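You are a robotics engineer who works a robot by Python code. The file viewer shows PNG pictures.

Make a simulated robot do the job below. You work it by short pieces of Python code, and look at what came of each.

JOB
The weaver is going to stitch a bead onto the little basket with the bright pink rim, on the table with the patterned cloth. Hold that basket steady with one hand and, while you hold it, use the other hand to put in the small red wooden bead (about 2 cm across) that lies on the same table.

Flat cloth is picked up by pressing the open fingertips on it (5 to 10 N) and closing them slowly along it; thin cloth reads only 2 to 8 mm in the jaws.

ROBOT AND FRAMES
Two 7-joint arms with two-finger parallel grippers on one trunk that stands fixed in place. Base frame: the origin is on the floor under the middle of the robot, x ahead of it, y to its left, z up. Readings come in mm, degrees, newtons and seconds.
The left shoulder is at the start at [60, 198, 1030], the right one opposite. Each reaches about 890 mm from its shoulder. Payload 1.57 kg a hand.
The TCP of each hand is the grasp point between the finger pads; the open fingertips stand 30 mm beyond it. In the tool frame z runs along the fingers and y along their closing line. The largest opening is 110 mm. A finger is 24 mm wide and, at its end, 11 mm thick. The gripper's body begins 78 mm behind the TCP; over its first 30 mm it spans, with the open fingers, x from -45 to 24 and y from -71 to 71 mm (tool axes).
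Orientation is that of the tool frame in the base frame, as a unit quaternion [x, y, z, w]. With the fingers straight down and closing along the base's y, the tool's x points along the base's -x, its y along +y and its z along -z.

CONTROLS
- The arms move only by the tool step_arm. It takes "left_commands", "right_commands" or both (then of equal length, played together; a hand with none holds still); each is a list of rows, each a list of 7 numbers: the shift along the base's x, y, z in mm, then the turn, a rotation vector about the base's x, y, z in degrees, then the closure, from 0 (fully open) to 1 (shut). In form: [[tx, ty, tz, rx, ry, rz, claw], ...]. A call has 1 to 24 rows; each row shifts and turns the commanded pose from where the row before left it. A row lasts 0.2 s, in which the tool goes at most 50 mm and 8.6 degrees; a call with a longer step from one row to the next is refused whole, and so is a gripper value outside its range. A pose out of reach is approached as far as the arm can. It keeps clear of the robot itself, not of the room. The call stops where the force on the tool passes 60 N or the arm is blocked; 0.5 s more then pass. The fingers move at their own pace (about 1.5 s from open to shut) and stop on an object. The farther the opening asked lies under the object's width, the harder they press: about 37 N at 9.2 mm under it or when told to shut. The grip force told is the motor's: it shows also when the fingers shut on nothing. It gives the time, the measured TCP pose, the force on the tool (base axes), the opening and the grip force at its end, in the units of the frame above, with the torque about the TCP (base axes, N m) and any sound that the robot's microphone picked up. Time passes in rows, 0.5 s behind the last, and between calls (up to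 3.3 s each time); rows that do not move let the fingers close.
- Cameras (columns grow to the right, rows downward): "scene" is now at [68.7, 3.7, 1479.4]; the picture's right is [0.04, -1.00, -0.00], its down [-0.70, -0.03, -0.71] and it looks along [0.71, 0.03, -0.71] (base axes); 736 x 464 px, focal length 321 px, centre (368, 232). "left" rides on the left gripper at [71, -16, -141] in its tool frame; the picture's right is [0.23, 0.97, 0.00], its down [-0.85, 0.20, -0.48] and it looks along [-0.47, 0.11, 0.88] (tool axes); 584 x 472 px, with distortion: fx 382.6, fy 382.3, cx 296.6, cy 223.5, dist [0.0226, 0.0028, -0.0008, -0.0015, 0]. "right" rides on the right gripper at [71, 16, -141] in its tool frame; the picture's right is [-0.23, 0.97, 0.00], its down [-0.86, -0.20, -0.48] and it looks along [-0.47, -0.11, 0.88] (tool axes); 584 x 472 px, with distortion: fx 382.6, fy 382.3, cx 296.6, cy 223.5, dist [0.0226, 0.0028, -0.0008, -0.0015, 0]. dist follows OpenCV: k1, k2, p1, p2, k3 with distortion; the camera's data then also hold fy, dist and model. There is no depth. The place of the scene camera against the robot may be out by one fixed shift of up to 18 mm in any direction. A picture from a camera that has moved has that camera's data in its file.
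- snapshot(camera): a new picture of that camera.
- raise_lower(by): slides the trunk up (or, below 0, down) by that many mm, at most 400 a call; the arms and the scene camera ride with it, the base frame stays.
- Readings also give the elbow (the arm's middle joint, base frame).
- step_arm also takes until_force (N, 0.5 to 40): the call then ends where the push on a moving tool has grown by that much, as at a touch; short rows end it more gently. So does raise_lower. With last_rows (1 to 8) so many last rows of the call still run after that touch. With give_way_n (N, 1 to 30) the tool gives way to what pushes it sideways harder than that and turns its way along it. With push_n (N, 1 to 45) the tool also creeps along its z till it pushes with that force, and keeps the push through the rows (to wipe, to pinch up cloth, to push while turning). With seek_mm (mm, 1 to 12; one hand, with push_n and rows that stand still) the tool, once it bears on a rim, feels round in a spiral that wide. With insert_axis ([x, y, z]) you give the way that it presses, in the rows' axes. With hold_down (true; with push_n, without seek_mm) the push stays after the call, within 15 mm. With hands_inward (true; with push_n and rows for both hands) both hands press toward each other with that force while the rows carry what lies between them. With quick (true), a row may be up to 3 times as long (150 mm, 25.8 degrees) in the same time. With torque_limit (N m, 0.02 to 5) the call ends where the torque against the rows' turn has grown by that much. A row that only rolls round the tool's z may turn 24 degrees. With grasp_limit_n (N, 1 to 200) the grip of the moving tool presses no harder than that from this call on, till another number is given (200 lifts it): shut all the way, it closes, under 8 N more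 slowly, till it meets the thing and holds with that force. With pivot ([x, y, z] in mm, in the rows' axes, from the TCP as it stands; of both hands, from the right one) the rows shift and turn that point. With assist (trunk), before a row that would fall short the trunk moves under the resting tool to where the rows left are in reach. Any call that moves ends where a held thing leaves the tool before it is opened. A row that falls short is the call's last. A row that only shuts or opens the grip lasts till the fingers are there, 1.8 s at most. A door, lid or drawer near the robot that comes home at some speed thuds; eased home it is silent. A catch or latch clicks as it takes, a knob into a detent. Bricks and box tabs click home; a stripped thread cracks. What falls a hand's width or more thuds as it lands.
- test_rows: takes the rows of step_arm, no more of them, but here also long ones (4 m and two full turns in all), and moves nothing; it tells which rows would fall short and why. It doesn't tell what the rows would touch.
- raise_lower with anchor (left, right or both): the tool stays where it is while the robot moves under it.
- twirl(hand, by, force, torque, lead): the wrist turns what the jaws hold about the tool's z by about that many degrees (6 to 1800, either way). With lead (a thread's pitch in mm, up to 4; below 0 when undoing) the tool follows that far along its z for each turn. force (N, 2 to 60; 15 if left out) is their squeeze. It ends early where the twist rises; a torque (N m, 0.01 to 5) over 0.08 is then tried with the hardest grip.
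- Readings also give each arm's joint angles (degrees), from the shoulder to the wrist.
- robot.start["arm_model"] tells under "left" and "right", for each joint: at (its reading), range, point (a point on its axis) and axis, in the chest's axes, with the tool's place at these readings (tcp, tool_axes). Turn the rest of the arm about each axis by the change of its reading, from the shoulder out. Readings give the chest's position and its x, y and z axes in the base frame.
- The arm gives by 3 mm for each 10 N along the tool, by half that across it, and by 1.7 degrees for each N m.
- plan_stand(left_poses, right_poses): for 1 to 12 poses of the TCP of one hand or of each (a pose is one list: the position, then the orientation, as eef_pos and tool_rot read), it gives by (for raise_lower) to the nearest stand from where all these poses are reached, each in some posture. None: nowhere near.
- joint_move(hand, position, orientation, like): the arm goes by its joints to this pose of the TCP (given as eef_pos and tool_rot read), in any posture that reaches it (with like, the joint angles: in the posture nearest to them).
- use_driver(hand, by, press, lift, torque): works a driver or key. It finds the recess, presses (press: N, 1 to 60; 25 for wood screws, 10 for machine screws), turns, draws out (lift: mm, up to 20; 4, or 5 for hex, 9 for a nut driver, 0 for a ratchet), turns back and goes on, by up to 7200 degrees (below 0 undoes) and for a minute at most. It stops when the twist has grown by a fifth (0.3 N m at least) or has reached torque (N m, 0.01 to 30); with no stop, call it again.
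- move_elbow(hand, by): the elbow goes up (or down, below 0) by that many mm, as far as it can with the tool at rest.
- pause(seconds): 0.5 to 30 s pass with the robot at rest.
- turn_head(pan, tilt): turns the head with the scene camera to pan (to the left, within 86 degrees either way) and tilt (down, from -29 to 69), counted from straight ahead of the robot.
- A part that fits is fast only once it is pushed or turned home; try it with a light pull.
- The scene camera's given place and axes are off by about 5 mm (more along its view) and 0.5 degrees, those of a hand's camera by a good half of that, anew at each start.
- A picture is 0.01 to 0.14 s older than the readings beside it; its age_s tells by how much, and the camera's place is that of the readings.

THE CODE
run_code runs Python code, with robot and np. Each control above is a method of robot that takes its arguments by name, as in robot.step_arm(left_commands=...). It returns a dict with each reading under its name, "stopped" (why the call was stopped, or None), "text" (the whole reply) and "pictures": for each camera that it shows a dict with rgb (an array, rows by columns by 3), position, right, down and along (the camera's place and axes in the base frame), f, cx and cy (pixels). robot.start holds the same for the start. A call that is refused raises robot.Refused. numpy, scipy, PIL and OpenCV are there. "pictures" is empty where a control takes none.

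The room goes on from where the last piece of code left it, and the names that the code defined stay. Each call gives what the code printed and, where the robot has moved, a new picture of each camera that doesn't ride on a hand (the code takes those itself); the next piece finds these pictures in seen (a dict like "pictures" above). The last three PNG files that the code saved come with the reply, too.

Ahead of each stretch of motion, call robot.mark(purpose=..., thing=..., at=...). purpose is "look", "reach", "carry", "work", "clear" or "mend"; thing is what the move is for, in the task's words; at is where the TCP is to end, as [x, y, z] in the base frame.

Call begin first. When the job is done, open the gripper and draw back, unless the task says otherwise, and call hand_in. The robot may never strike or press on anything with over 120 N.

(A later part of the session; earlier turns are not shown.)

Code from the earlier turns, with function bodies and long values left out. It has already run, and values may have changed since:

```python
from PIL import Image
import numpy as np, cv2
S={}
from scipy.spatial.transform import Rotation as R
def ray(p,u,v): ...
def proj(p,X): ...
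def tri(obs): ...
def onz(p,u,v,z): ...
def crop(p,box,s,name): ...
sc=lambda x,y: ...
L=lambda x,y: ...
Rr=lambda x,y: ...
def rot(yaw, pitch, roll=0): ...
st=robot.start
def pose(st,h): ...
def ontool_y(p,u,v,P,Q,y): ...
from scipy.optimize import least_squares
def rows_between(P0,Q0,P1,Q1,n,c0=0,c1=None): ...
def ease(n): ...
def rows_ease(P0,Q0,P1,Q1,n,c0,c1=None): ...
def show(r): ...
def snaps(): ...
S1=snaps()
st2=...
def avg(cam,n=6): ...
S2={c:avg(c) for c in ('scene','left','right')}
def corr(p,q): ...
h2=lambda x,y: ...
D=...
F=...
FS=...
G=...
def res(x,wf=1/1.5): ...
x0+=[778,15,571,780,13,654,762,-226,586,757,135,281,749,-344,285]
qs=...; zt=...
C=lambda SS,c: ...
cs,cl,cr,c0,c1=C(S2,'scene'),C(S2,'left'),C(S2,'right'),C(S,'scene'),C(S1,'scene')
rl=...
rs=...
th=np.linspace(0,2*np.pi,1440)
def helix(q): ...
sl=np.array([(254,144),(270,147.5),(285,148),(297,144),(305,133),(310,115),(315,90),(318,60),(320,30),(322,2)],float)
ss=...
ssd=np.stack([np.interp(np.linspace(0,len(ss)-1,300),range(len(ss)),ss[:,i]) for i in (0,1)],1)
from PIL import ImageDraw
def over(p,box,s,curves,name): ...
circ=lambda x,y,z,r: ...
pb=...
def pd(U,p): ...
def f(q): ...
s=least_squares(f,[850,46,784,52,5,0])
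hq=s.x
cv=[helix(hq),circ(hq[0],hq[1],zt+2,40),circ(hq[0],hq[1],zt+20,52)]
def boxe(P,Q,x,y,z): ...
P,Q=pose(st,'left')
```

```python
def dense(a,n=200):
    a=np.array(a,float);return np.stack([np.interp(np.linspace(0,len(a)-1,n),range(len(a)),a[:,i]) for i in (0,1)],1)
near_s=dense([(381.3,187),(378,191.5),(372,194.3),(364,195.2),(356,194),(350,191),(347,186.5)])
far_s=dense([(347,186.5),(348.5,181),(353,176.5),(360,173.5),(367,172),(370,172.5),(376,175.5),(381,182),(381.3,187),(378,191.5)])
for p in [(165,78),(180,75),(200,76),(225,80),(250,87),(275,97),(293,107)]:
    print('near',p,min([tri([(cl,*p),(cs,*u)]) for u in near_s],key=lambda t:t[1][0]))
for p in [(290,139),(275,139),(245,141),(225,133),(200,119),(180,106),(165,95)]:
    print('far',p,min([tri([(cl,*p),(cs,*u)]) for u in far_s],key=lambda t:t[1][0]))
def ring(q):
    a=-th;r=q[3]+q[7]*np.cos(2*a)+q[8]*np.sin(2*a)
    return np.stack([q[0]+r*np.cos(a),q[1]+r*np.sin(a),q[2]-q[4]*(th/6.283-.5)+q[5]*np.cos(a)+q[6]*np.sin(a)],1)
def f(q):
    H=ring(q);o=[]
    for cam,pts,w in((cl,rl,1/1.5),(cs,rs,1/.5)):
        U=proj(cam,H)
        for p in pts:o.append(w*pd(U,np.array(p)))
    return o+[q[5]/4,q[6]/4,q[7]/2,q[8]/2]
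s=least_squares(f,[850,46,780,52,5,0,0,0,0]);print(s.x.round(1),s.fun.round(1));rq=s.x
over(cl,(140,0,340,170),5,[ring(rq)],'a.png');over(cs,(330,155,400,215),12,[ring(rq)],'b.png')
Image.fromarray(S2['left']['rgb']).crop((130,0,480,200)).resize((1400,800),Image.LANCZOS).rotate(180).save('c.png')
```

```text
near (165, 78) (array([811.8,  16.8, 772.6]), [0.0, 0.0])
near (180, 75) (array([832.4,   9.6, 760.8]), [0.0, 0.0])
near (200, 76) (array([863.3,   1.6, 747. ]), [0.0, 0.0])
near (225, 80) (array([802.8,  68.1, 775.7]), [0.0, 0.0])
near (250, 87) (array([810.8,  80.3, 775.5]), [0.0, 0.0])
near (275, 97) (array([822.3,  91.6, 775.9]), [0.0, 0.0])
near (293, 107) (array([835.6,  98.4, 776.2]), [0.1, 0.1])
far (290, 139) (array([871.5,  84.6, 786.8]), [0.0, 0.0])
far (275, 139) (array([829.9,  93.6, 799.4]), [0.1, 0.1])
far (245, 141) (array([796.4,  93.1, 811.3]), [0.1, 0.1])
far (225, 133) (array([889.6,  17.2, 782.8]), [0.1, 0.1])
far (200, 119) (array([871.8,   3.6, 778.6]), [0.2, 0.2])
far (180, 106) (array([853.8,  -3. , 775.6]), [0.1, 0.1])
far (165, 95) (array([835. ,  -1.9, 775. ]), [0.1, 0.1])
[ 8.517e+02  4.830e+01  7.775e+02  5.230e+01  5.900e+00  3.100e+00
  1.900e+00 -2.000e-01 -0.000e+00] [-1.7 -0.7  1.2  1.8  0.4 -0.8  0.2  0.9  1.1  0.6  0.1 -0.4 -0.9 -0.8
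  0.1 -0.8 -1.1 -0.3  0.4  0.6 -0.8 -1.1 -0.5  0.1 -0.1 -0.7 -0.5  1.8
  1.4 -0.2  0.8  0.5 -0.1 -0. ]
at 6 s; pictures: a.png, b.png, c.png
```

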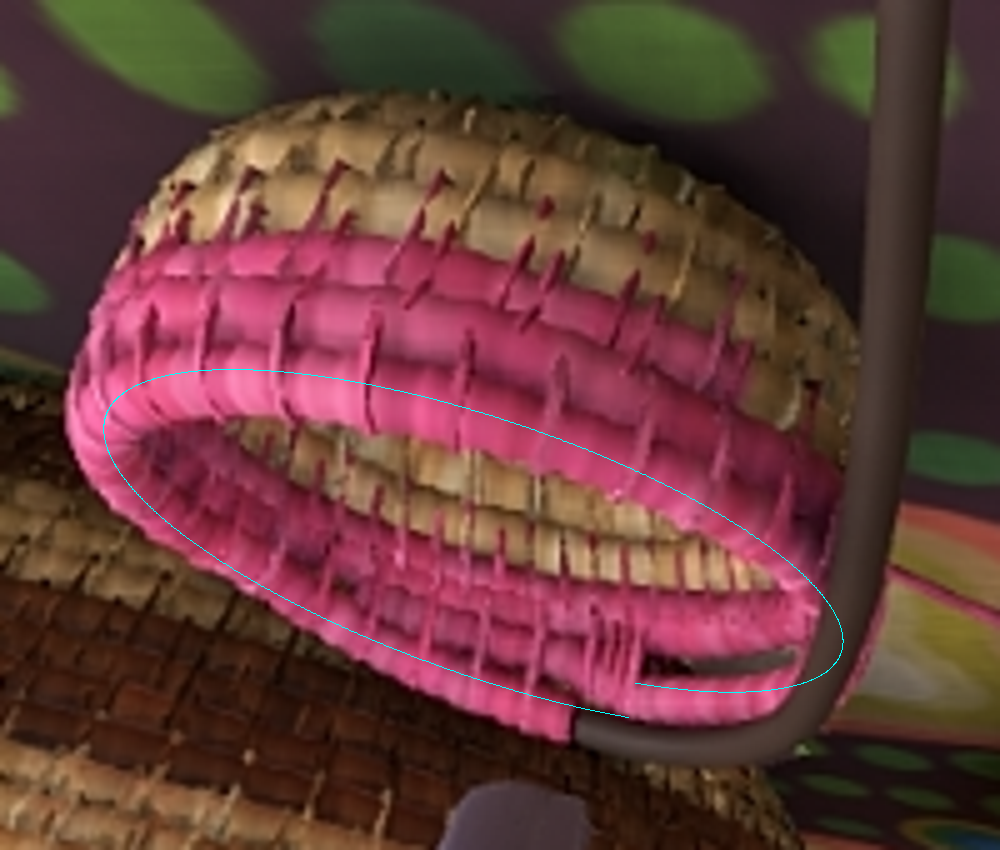

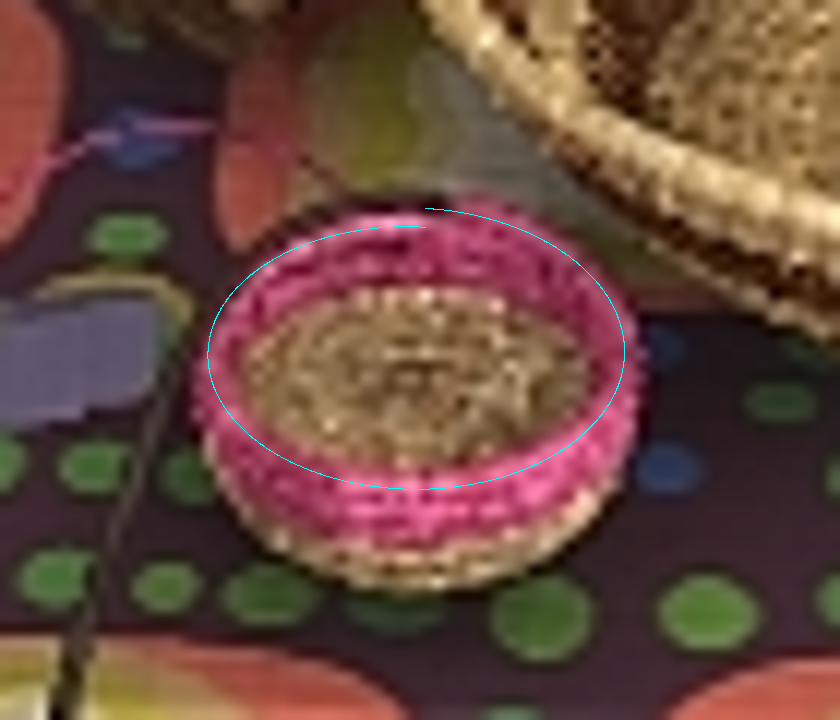

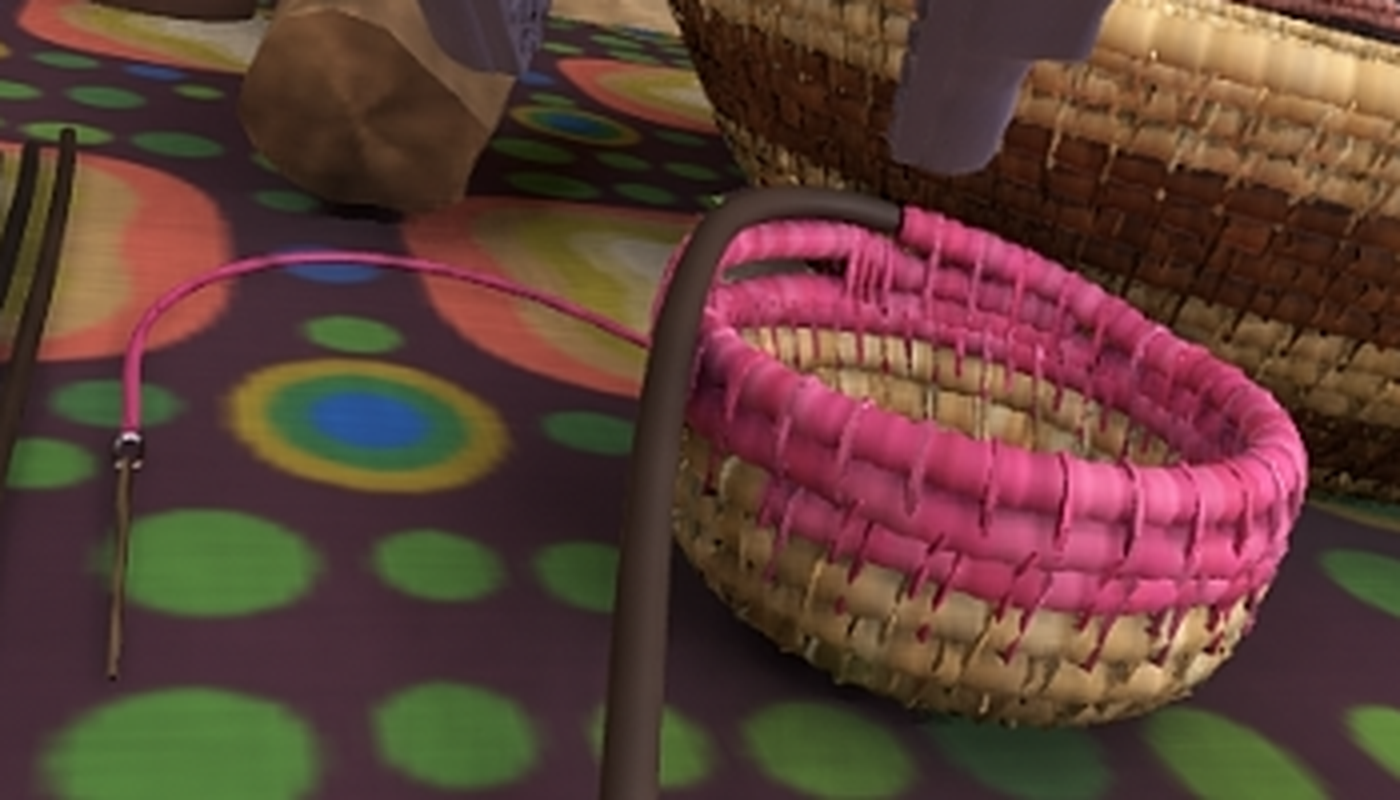

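```python
def ontool(p,u,v,P,Q,ax,val):
    o,d=ray(p,u,v);o=Q.inv().apply(o-P);d=Q.inv().apply(d)
    return (o+d*(val-o[ax])/d[ax]).round(1)
P,Q=pose(st2,'left')
for xy in [(462,322),(445,368),(416,371),(322,558),(515,320),(450,583)]:print(xy,ontool(cl,*h2(*xy),P,Q,0,12))
P,Q=pose(st2,'right')
for xy in [(738,302),(763,346),(793,349),(897,518),(690,303)]:print(xy,ontool(cr,*h2(*xy),P,Q,0,12))
def boxes(op,side):
    B=[]
    for s in(1,-1):
        B.append(((-12,12),sorted((s*op/2,s*(op/2+11))),(0,30)))
        B.append(((-12,12),sorted((s*op/2,s*(op/2+16))),(-78,5)))
    B+=[((-30,24),(-56,56),(-125,-78)),((-45,24),(-36,36),(-125,-78)),((-45,45),(-45,45),(-290,-125)),((45,92),(side*16-20,side*16+20),(-172,-128))]
    return np.array(B,float)
def samp(B):
    out=[]
    for b in B:
        for ax in range(3):
            o=[i for i in range(3) if i!=ax];t=np.linspace(*b[ax],int((b[ax][1]-b[ax][0])/3)+2)
            for u in b[o[0]]:
                for v in b[o[1]]:
                    X=np.zeros((len(t),3));X[:,ax]=t;X[:,o[0]]=u;X[:,o[1]]=v;out.append(X)
    return np.vstack(out)
def sdf(B,X):
    c=B.mean(2);h=(B[:,:,1]-B[:,:,0])/2;q=np.abs(X[:,None]-c)-h
    return (np.linalg.norm(np.maximum(q,0),axis=2)+np.minimum(q.max(2),0))
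def hh(PL,QL,oL,PR,QR,oR):
    BL,BR=boxes(oL,-1),boxes(oR,1)
    a=sdf(BL,QL.inv().apply(PR+QR.apply(samp(BR))-PL));b=sdf(BR,QR.inv().apply(PL+QL.apply(samp(BL))-PR))
    return round(min(a[:,:4].min(),b[:,:4].min()),1),round(min(a[:,4:].min(),b[:,4:].min()),1)
BC=np.array([851.3,48.])
def wallpts(): return np.vstack([circ(*BC,z,r)[::8] for z,r in [(776,52.3),(769,51.8),(762,51),(755,49.5),(748,47),(741,43),(735,36),(734,25),(734,15),(734,5)]])
def hb(PR,QR,oR): return round(sdf(boxes(oR,1),QR.inv().apply(wallpts()-PR)).min()-4,1)
def leftpose(phi,pit,zc=761,lean=4,Rm=50.7):
    Q=R.from_euler('z',-phi,degrees=True)*R.from_euler('x',-lean,degrees=True)*rot(0,pit)
    a=np.radians(phi);n=np.array([np.sin(a),np.cos(a),0]);t=np.array([np.cos(a),-np.sin(a),0]);p=np.radians(pit)
    d=777-zc;corner=np.array([*BC,zc])+n*(Rm-d*np.tan(np.radians(lean)))+t*d*(1/np.tan(p)-np.tan(p))/2
    return corner-Q.apply([12,0,30]),Q
bt=np.array([6.5,0,22.2])
for phi,pl in[(27,30),(30,30),(32,27)]:
    PLg,QLg=leftpose(phi,pl);print(phi,pl,PLg.round(1),'reach',np.linalg.norm(PLg-QLg.apply([0,0,243])-[61,198,920]).round())
PLg,QLg=leftpose(30,30);out=[]
for pit in(33,36,39,42):
  for yaw in(20,25,30,35):
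    for bx in(846,851,856,861,866):
      for by in(39,42,45,48,51):
        Q=rot(yaw,pit)
        for bz in range(749,775,2):
            P=np.array([bx,by,bz])-Q.apply(bt)
            if hb(P,Q,29)>=3:break
        rch=np.linalg.norm(P-Q.apply([0,0,243])-[61,-198,920])
        if rch>636:continue
        c=hh(PLg,QLg,11,P,Q,29)
        if c[0]>=5 and c[1]>=12:out.append((bz,pit,yaw,bx,by,round(rch),c,hb(P,Q,29)))
for o in sorted(out)[:25]:print(o)
```

```text
(462, 322) [ 12.  -33.6  20.1]
(445, 368) [ 12.  -32.9  -5.1]
(416, 371) [ 12.  -37.5  -9. ]
(322, 558) [ 12.  -37.  -64.8]
(515, 320) [ 12.  -22.9  28.6]
(450, 583) [ 12.  -22.  -65.2]
(738, 302) [12.  34.6 21.9]
(763, 346) [12.  34.9 -4.5]
(793, 349) [12.  39.5 -8.7]
(897, 518) [ 12.   39.3 -63.3]
(690, 303) [12.  24.8 28. ]
27 30 [865.   98.6 786.3] reach 621.0
30 30 [867.7  97.8 786.3] reach 629.0
32 27 [870.3  96.6 785.3] reach 631.0
(759, 39, 30, 851, 48, 632, (np.float64(6.0), np.float64(19.3)), np.float64(3.0))
(763, 36, 25, 856, 45, 623, (np.float64(5.3), np.float64(16.7)), np.float64(3.3))
(763, 42, 25, 846, 45, 632, (np.float64(6.0), np.float64(14.3)), np.float64(3.9))
(763, 42, 30, 846, 45, 636, (np.float64(7.5), np.float64(20.7)), np.float64(4.1))
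(765, 33, 20, 856, 45, 613, (np.float64(5.2), np.float64(13.0)), np.float64(3.3))
(765, 36, 25, 861, 42, 627, (np.float64(5.7), np.float64(16.9)), np.float64(3.0))
(765, 36, 35, 851, 45, 629, (np.float64(5.5), np.float64(32.9)), np.float64(3.5))
(765, 39, 25, 846, 45, 622, (np.float64(5.3), np.float64(18.2)), np.float64(3.7))
(765, 39, 25, 856, 42, 631, (np.float64(7.5), np.float64(15.8)), np.float64(3.7))
(765, 39, 30, 846, 45, 627, (np.float64(6.7), np.float64(24.8)), np.float64(3.9))
(765, 39, 30, 856, 42, 636, (np.float64(6.8), np.float64(22.5)), np.float64(3.3))
(765, 39, 35, 846, 45, 633, (np.float64(8.4), np.float64(31.4)), np.float64(3.7))
(765, 39, 35, 846, 48, 633, (np.float64(6.7), np.float64(28.8)), np.float64(3.4))
(765, 42, 25, 846, 42, 631, (np.float64(7.5), np.float64(17.0)), np.float64(3.0))
(765, 42, 30, 846, 42, 635, (np.float64(8.7), np.float64(23.4)), np.float64(3.2))
(767, 33, 20, 861, 42, 617, (np.float64(5.5), np.float64(13.3)), np.float64(3.7))
(767, 33, 25, 861, 42, 619, (np.float64(6.3), np.float64(20.5)), np.float64(3.0))
(767, 33, 35, 851, 45, 622, (np.float64(6.1), np.float64(37.0)), np.float64(3.3))
(767, 36, 20, 856, 42, 620, (np.float64(7.5), np.float64(12.5)), np.float64(4.1))
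(767, 36, 25, 846, 45, 614, (np.float64(5.7), np.float64(22.0)), np.float64(3.6))
(767, 36, 25, 856, 42, 623, (np.float64(6.8), np.float64(19.6)), np.float64(3.7))
(767, 36, 30, 846, 45, 618, (np.float64(6.8), np.float64(28.8)), np.float64(3.8))
(767, 36, 30, 856, 42, 627, (np.float64(6.0), np.float64(26.5)), np.float64(3.3))
(767, 36, 30, 861, 42, 632, (np.float64(6.9), np.float64(24.0)), np.float64(3.4))
(767, 36, 35, 846, 45, 624, (np.float64(8.2), np.float64(35.6)), np.float64(3.6))
at 6 s; pictures: none, as the robot has not moved
```

```python
def boxes(op,side):
    B=[]
    for s in(1,-1):
        B.append(((-12,12),sorted((s*op/2,s*(op/2+11.5))),(-7,30)))
        B.append(((-12,12),sorted((s*op/2,s*(op/2+16.5))),(-78,-6)))
    B+=[((-30,24),(-56,56),(-125,-78)),((-45,24),(-36,36),(-125,-78)),((-45,45),(-45,45),(-290,-125)),((45,92),(side*16-20,side*16+20),(-172,-128))]
    return np.array(B,float)
PLg,QLg=leftpose(30,30)
PRg,QRg=np.array([819.5,-280.5,757.5]),rot(0,30)
PL,QL=pose(st2,'left');PR,QR=pose(st2,'right')
tl=np.array([np.cos(np.radians(30)),-np.sin(np.radians(30)),0])
robot.mark(purpose='reach',thing='little basket with the bright pink rim (left hand) and red bead (right hand)',at=[float(v) for v in PLg.round()])
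lc=rows_ease(PL,QL,PLg-28*tl+[0,0,27],QLg,7,0.62,0.70)
rc=rows_ease(PR,QR,PRg+[-28,0,20],QRg,7,0.58,0.62)
t=robot.test_rows(left_commands=lc,right_commands=rc);print(t['text'])
r=robot.step_arm(left_commands=lc,right_commands=rc);show(r);st3=r
S3={c:avg(c,4) for c in ('scene','left','right')}
def fingers(P,Q,op):
    E=[]
    for s in(1,-1):E.append(P+Q.apply([[12,s*op/2,-20],[12,s*op/2,30],[-12,s*op/2,30],[-12,s*op/2,-20]]))
    return E
over(C(S3,'left'),(60,0,440,280),3,[ring(rq)]+fingers(PLg,QLg,33),'a.png')
bead=np.array([835.5,-280.5,740.5])
over(C(S3,'right'),(200,80,400,240),6,[circ(*bead,11.4),circ(*bead[:2],750.5,7.5)]+fingers(*pose(r,'right'),r['right_opening']),'b.png')
crop(S3['scene'],(300,145,420,235),9,'c.png')
```

```text
every row is in reach
stopped None
  time 7.8
  left_eef_pos [840.6, 111.9, 813.3]
  left_tool_rot [0.208, 0.841, -0.158, 0.475]
  left_force [0.5, 0.6, -0.1]
  left_torque [0.02, 0.01, 0.01]
  left_opening 32.8
  left_grip_force 0.1
  left_joint angles [17.1, 62.5, 32.7, 56.0, -10.5, 19.0, -41.8]
  left_elbow [341.1, 298.8, 1006.4]
  right_eef_pos [791.1, -278.8, 779.7]
  right_tool_rot [0.001, 0.865, -0.003, 0.502]
  right_force [0.0, 0.1, 0.4]
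  right_torque [0.03, 0.01, -0.01]
  right_opening 43.1
  right_grip_force 0.0
  right_joint angles [-2.7, 45.8, -16.7, 84.8, -16.6, -12.4, 4.7]
  right_elbow [307.2, -262.5, 1097.4]
  left joints allow a turn about the tool's z of [160.0, -250.0]
  right joints allow a turn about the tool's z of [340.0, -300.0]
  trunk travel left (down, up) [-368.0, 222.0]
  chest position [2.9, -0.0, 920.1]
  chest axes [[1.0, 0.0, -0.0028], [0.0, 1.0, 0.0], [0.0028, 0.0, 1.0]]
  head pan, tilt [2.2, 44.8]
at 8 s; pictures: scene, a.png, b.png, c.png
```

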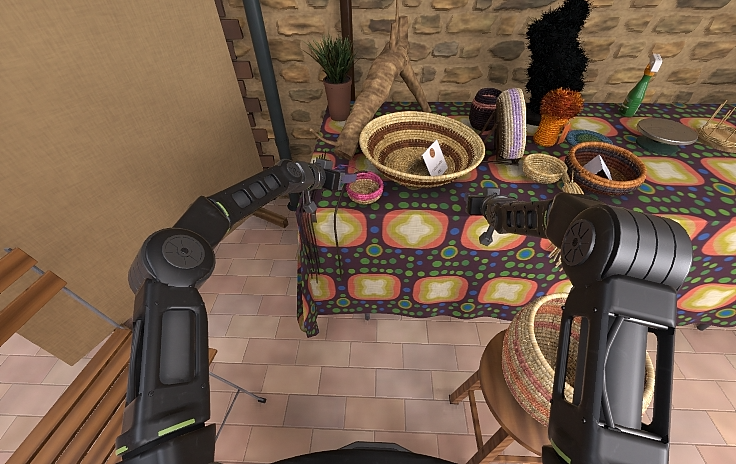

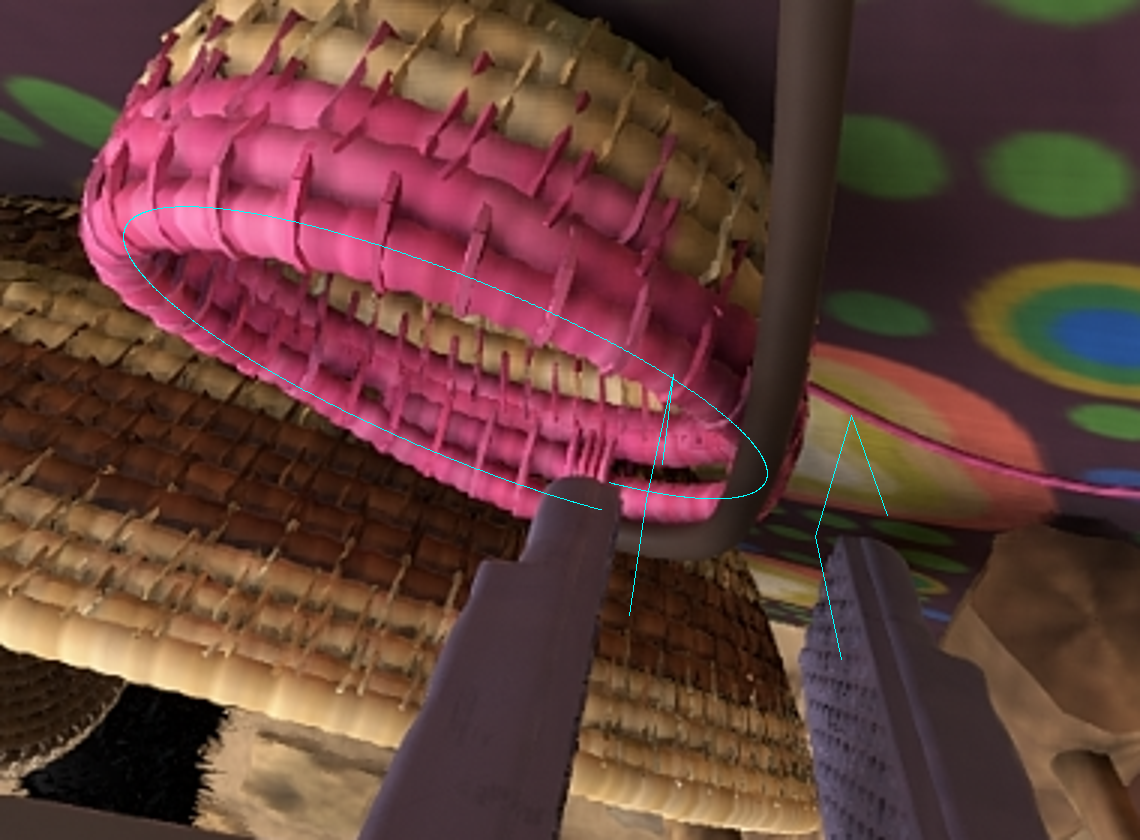

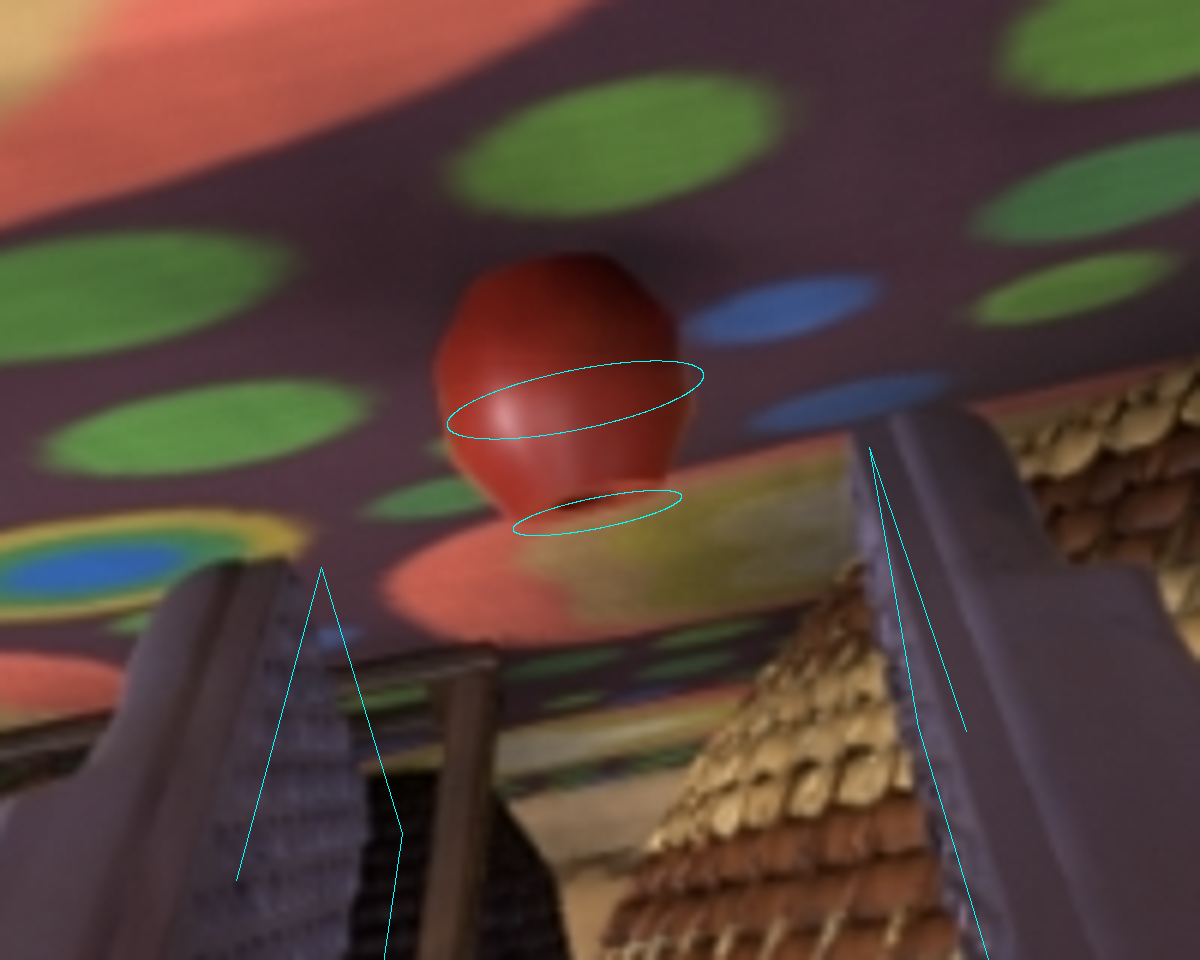

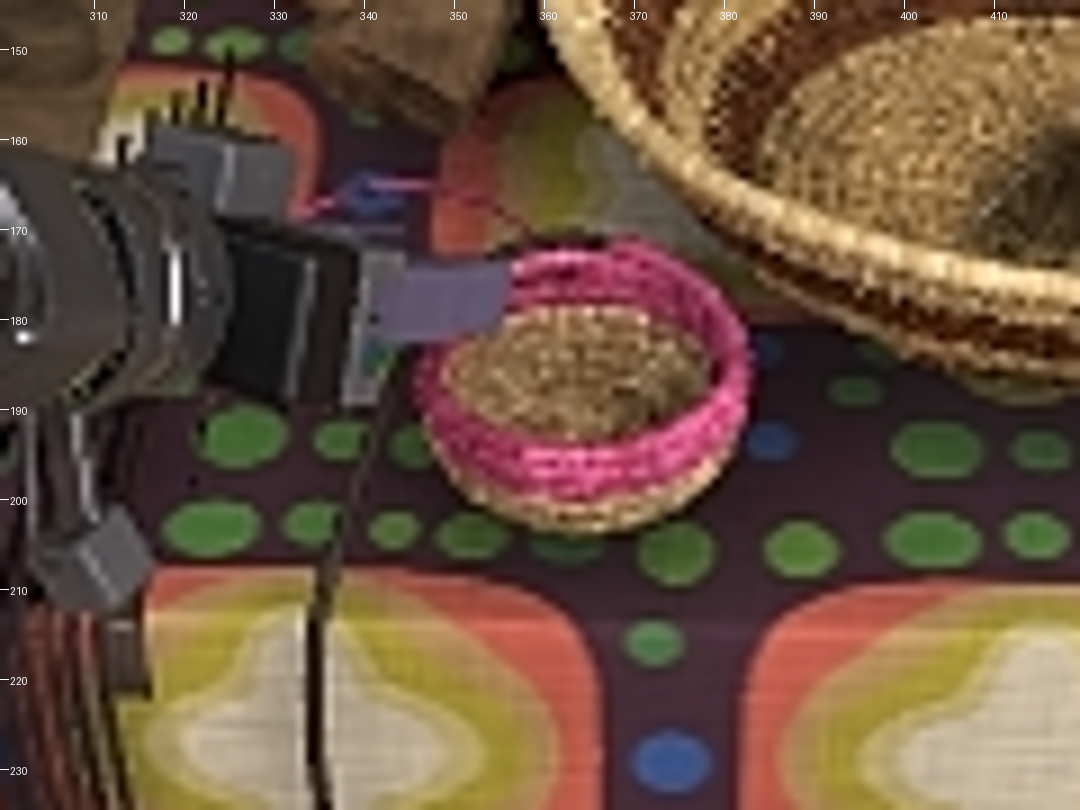

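```python
c3l,c3r=C(S3,'left'),C(S3,'right')
a3=lambda x,y:(60+x/3-.5,y/3-.5); a2=lambda x,y:(140+x/6-.5,y/6-.5)
for nm,p3,p2 in [('st1',(396,178),(563,400)),('st2',(305,152),(450,375)),('st3',(487,210),(675,430)),('dot',(483,62),(656,247)),('dot2',(583,101),(779,290)),('st4',(670,138),(886,328)),('st5',(717,312),(946,570)),('gap',(615,470),(772,797)),('st6',(228,140),(348,368)),('st7',(163,143),(256,368))]:
    X,e=tri([(c3l,*a3(*p3)),(cl,*a2(*p2))]);print(nm,X,e,'R',np.linalg.norm(X[:2]-BC).round(1))
b3=lambda x,y:(200+x/6-.5,80+y/6-.5)
print('bead',tri([(c3r,*b3(565,388)),(cr,291.2,93.3)]),tri([(c3r,*b3(565,388)),(cr,291.2,93.3),(c0,464.6,224.3),(c1,471.6,198.2)]))
print('dots',tri([(c3r,*b3(617,146)),(cr,*h2(596,120))]),tri([(c3r,*b3(780,310)),(cr,*h2(636,178))]),tri([(c3r,*b3(208,428)),(cr,*h2(494,208))]))
print('dots+scene',tri([(c3r,*b3(617,146)),(cs,470,207.3)]),tri([(c3r,*b3(780,310)),(cs,463,194.7)]))
print('ldots',tri([(c3l,*a3(1057,175)),(cl,*h2(740,117))]),tri([(c3l,*a3(1057,175)),(cs,337.5,193.4)]))
over(c3l,(220,80,400,260),6,[ring(rq)]+fingers(*pose(st3,'left'),st3['left_opening']),'a.png')
# tangent rays of the outer silhouette
for cam,uv in [(c3l,a3(808,420)),(c3l,a3(81,225)),(cl,a2(1066,700)),(cl,a2(79,490)),(cs,345.6,186.5),(cs,383.1,186)]:
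    o,d=ray(cam,*uv);d2=d[:2]/np.linalg.norm(d[:2]);print('tangent dist',(d2[0]*(o-[*BC,0])[1]-d2[1]*(o-[*BC,0])[0]).round(1),np.degrees(np.arctan2(d2[1],d2[0])).round())
```

```text
st1 [797.8  75.1 769.7] [0.1, 0.1] R 60.0
st2 [793.2  65.8 769.9] [0.1, 0.1] R 60.8
st3 [803.3  84.2 769.7] [0.1, 0.1] R 60.1
dot [802.1  78.8 752.7] [0.1, 0.1] R 58.0
dot2 [809.1  88.6 752.7] [0.0, 0.0] R 58.6
st4 [817.4  96.4 752. ] [0.1, 0.1] R 59.1
st5 [839.4  97.4 765.5] [1.0, 1.0] R 50.8
gap [898.6  51.8 775.8] [0.1, 0.1] R 47.5
st6 [791.3  55.8 770.3] [0.3, 0.3] R 60.5
st7 [791.2  45.6 771. ] [0.1, 0.1] R 60.1
bead (array([ 838.9, -281.2,  738.4]), [0.3, 0.3]) (array([ 838.6, -281. ,  738.4]), [0.4, 0.2, 0.5, 0.8])
dots (array([ 813.2, -271.3,  727. ]), [0.5, 0.5]) (array([ 873.1, -260.7,  727.2]), [0.2, 0.2]) (array([ 863.6, -319.6,  728.8]), [0.3, 0.3])
dots+scene (array([ 807.3, -271.5,  728.8]), [0.1, 0.1]) (array([ 867.4, -260.8,  728.5]), [0.2, 0.2])
ldots (array([867.1, 132.2, 727.1]), [0.4, 0.4]) (array([859.6, 133.8, 731.2]), [0.2, 0.2])
tangent dist 57.0 -23.0
tangent dist -56.8 -56.0
tangent dist 57.5 -21.0
tangent dist -56.6 -45.0
Traceback (most recent call last):
  File "code14", line 13, in <module>
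    for cam,uv in [(c3l,a3(808,420)),(c3l,a3(81,225)),(cl,a2(1066,700)),(cl,a2(79,490)),(cs,345.6,186.5),(cs,383.1,186)]:
        ^^^^^^
ValueError: too many values to unpack (expected 2)
at 8 s; pictures: a.png
```

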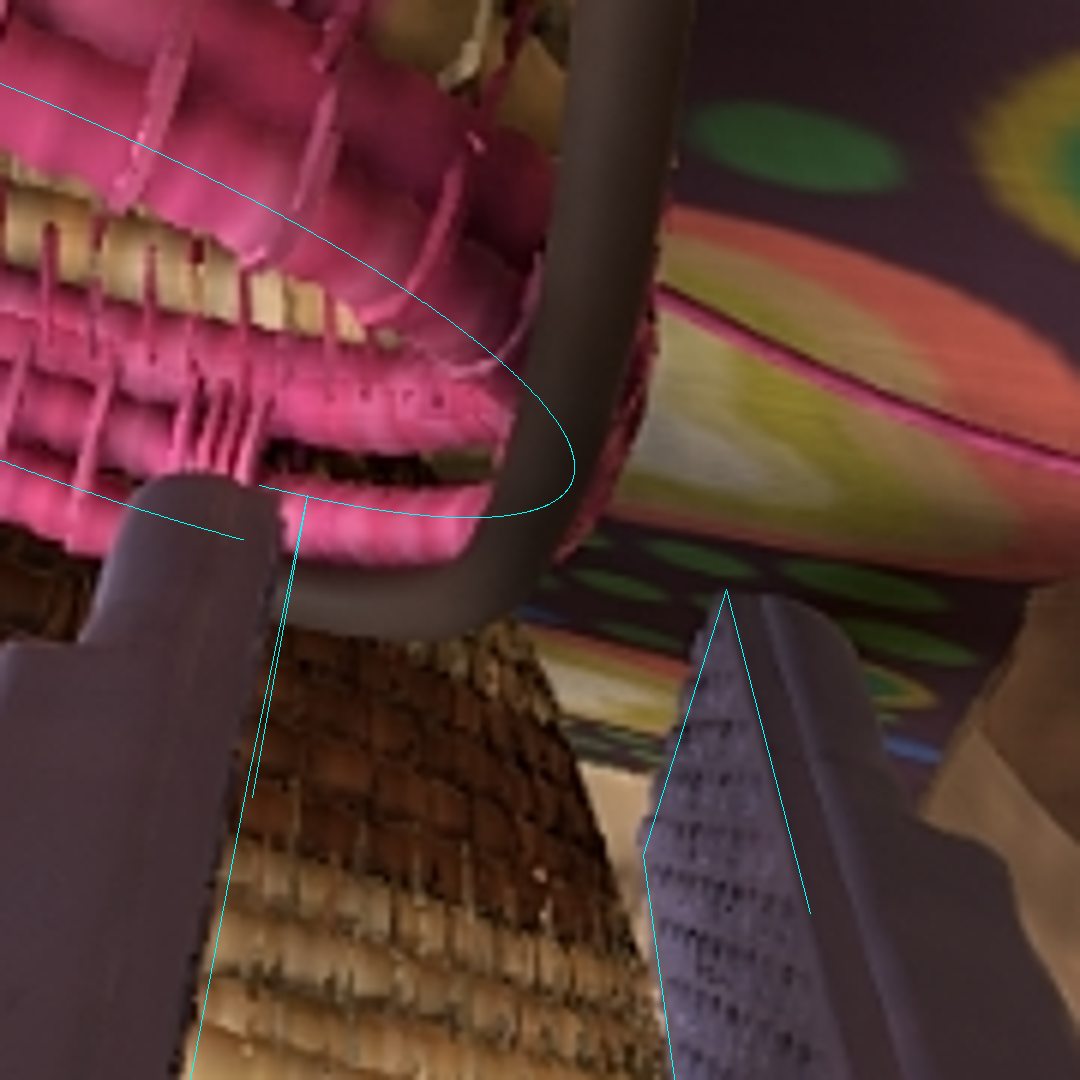

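```python
BC=np.array([849.7,48.8])
PLg,QLg=leftpose(30,30,zc=759.5,Rm=52.6);PLg=PLg-1.5*tl;print(PLg)
PRg=np.array([821.0,-279.5,756.8])
PL,QL=pose(st3,'left');PR,QR=pose(st3,'right')
robot.mark(purpose='reach',thing='little basket with the bright pink rim (left hand) and red bead (right hand)',at=[float(v) for v in PLg.round()])
lc=rows_ease(PL,QL,PLg,QLg,8,0.70)
rc=rows_ease(PR,QR,PRg,QRg,8,0.62)
r=robot.step_arm(left_commands=lc,right_commands=rc,until_force=4);show(r);st4=r
S4={c:avg(c,4) for c in ('scene','left','right')}
over(C(S4,'left'),(60,30,440,310),3,[ring(rq)]+fingers(*pose(r,'left'),r['left_opening']),'a.png')
bead=np.array([837.5,-281,738.6])
over(C(S4,'right'),(200,110,400,270),6,[circ(*bead,11.4)]+fingers(*pose(r,'right'),r['right_opening']),'b.png')
crop(S4['scene'],(300,145,420,235),9,'c.png')
```

```text
[866.42089354 100.51570196 784.83045047]
stopped None
  time 10.1
  left_eef_pos [868.0, 100.3, 785.0]
  left_tool_rot [0.207, 0.841, -0.158, 0.475]
  left_force [1.1, 0.7, -0.3]
  left_torque [-0.02, 0.01, -0.04]
  left_opening 32.8
  left_grip_force 0.1
  left_joint angles [13.1, 72.5, 33.1, 41.0, -11.1, 23.4, -44.4]
  left_elbow [360.3, 268.4, 961.5]
  right_eef_pos [820.2, -279.1, 755.1]
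  right_tool_rot [-0.001, 0.865, -0.001, 0.501]
  right_force [-0.4, 1.6, 2.0]
  right_torque [0.08, -0.02, 0.0]
  right_opening 42.9
  right_grip_force 0.5
  right_joint angles [1.7, 52.9, -12.4, 74.6, -19.1, -9.6, 5.4]
  right_elbow [327.9, -265.4, 1062.7]
  left joints allow a turn about the tool's z of [140.0, -250.0]
  right joints allow a turn about the tool's z of [340.0, -300.0]
  trunk travel left (down, up) [-368.0, 222.0]
  chest position [2.8, -0.0, 920.1]
  chest axes [[1.0, 0.0001, -0.0028], [-0.0001, 1.0, 0.0], [0.0028, 0.0, 1.0]]
  head pan, tilt [2.2, 44.8]
at 10 s; pictures: scene, a.png, b.png, c.png
```

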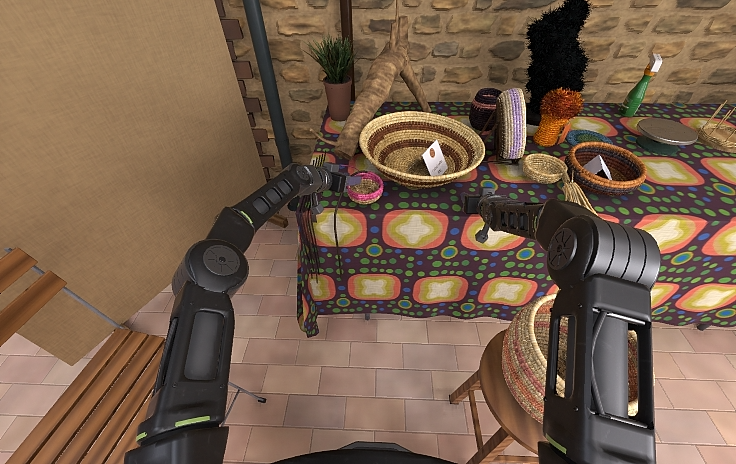

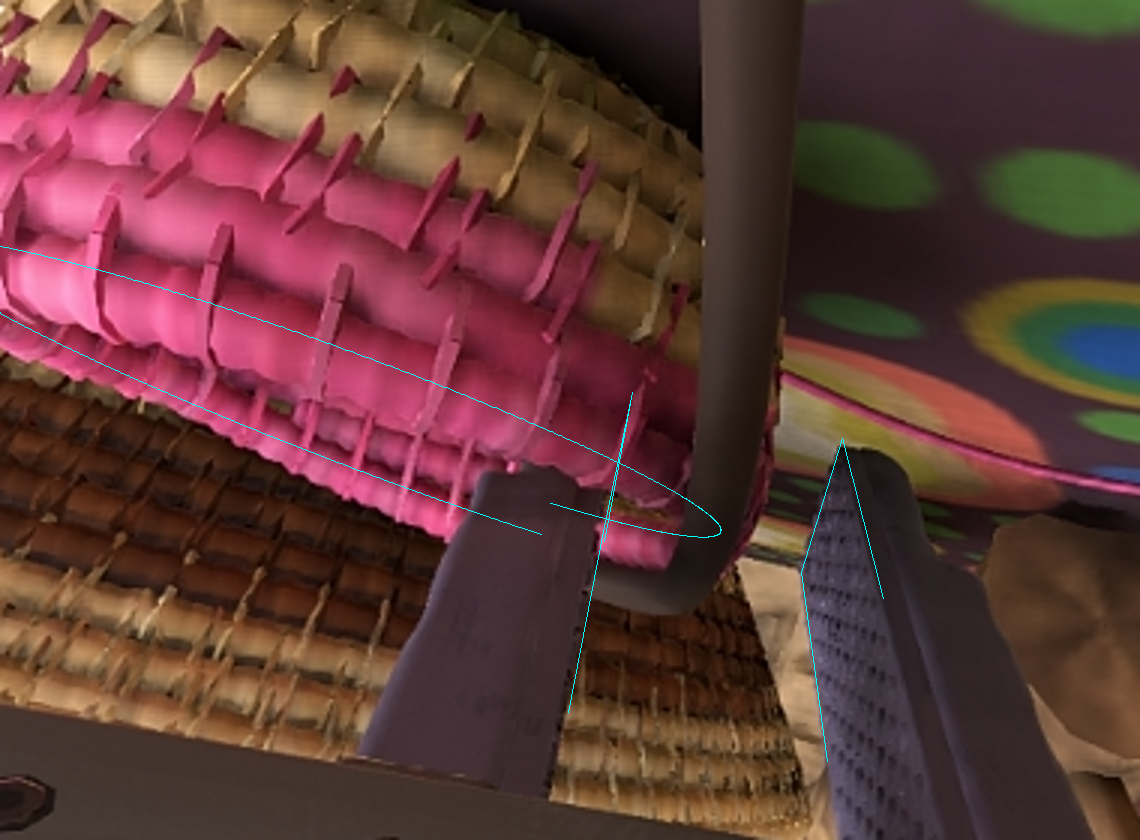

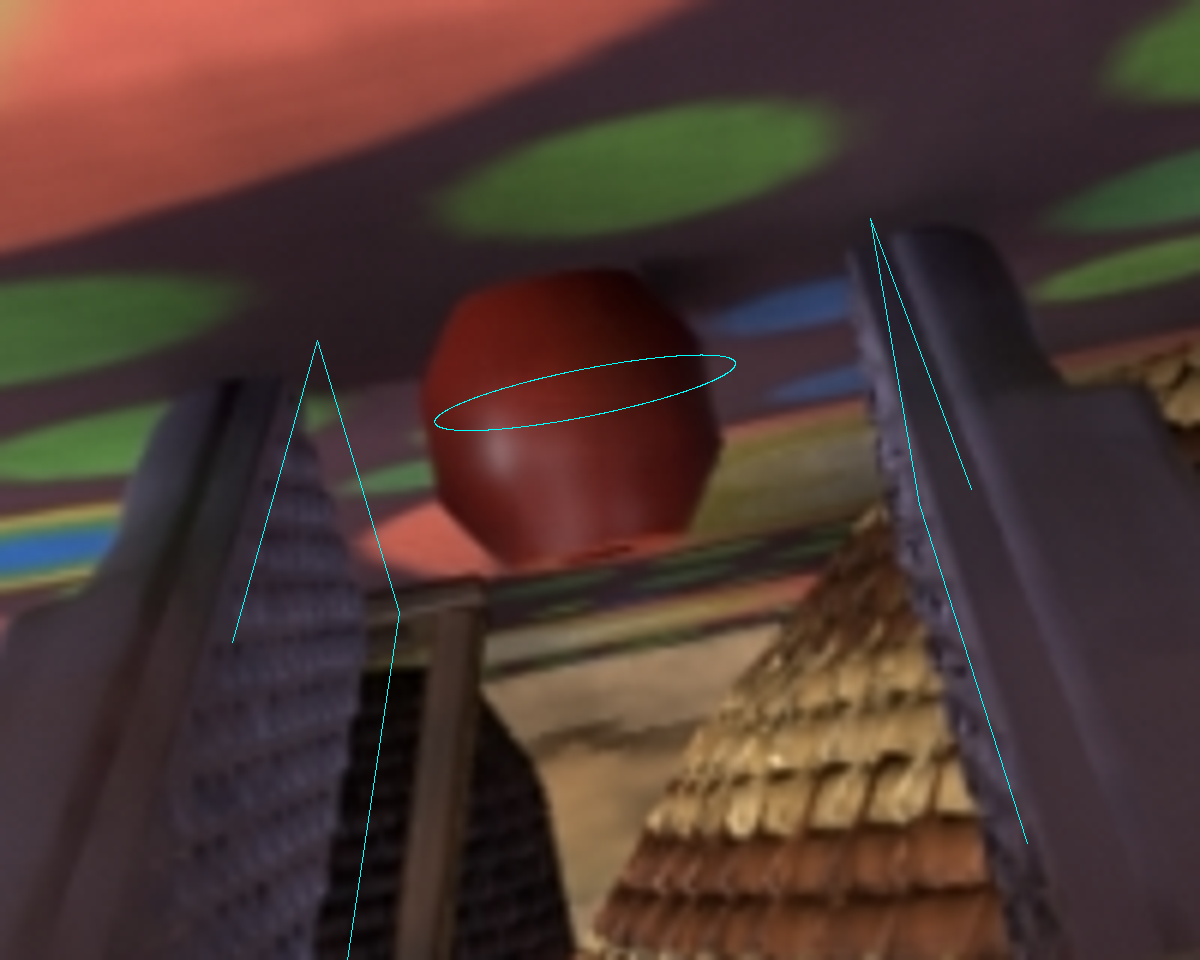

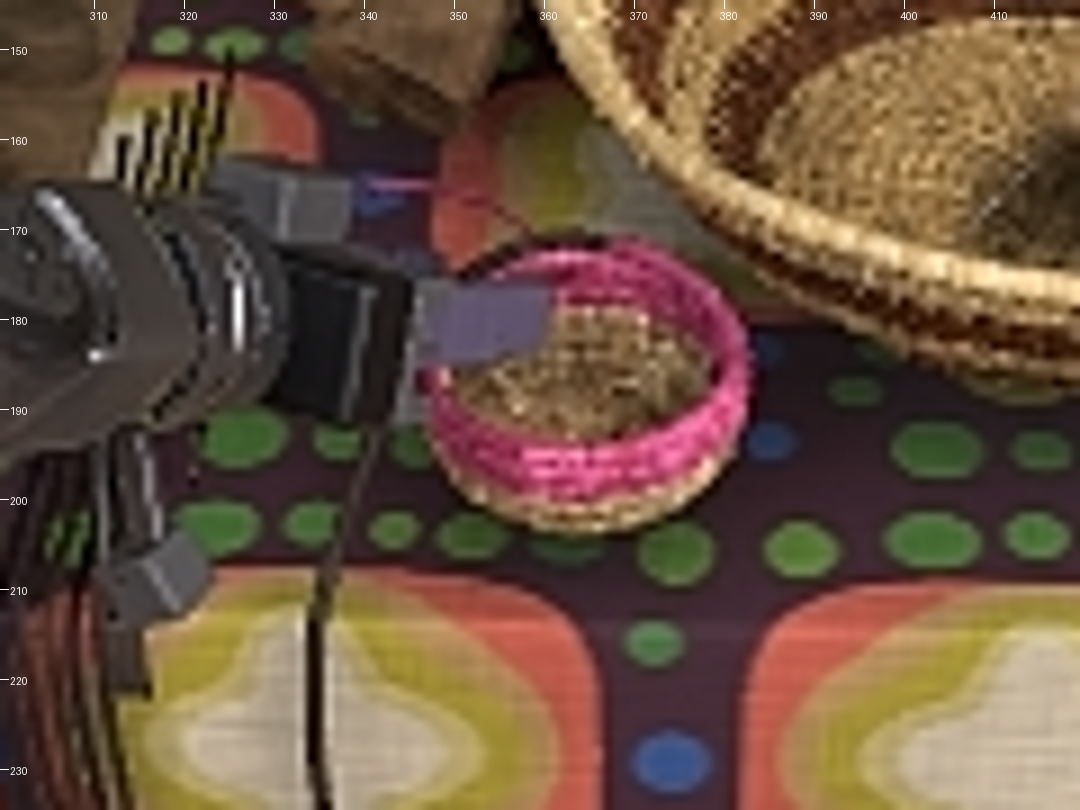

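```python
robot.mark(purpose='work',thing='hold the little basket with the bright pink rim steady (left hand), grip the red bead (right hand)',at=[868,100,785])
Z=lambda c:[0,0,0,0,0,0,c]
lc=[Z(c) for c in (0.76,0.82,0.87,0.92,1,1,1,1,1,1)]
rc=[[0.5,0,1.3,0,0,0,0.62]]+[Z(c) for c in (0.66,0.71,0.76,0.81,0.9,1,1,1,1)]
r=robot.step_arm(left_commands=lc,right_commands=rc,grasp_limit_n=12);show(r);st5=r
S5={c:avg(c,4) for c in ('scene','left','right')}
over(C(S5,'left'),(60,30,440,310),3,[ring(rq)]+fingers(*pose(r,'left'),r['left_opening']),'a.png')
over(C(S5,'right'),(200,110,400,270),6,[circ(*bead,11.4)]+fingers(*pose(r,'right'),r['right_opening']),'b.png')
crop(S5['scene'],(300,145,420,235),9,'c.png')
```

```text
stopped None
  time 14.1
  left_eef_pos [868.0, 100.4, 784.8]
  left_tool_rot [0.208, 0.841, -0.158, 0.474]
  left_force [0.5, -0.1, 0.5]
  left_mean force [0.16, 0.18, 0.18]
  left_torque [0.0, 0.02, -0.02]
  left_opening 13.1
  left_grip_force 10.8
  left_joint angles [13.0, 72.4, 32.9, 40.9, -11.1, 23.6, -44.4]
  left_elbow [360.3, 268.4, 961.5]
  right_eef_pos [820.7, -279.6, 755.2]
  right_tool_rot [-0.003, 0.867, 0.002, 0.498]
  right_force [0.0, 0.6, 0.6]
  right_mean force [0.06, -0.23, 0.68]
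  right_torque [0.0, -0.02, -0.01]
  right_opening 21.0
  right_grip_force 9.7
  right_joint angles [2.2, 52.8, -11.6, 74.1, -19.6, -8.6, 5.4]
  right_elbow [326.8, -266.9, 1061.9]
  left joints allow a turn about the tool's z of [140.0, -250.0]
  right joints allow a turn about the tool's z of [340.0, -300.0]
  trunk travel left (down, up) [-368.0, 222.0]
  chest position [1.1, -0.4, 919.8]
  chest axes [[1.0, 0.0, -0.003], [0.0, 1.0, 0.0001], [0.003, -0.0001, 1.0]]
  head pan, tilt [2.2, 44.8]
at 14 s; pictures: scene, a.png, b.png, c.png
```

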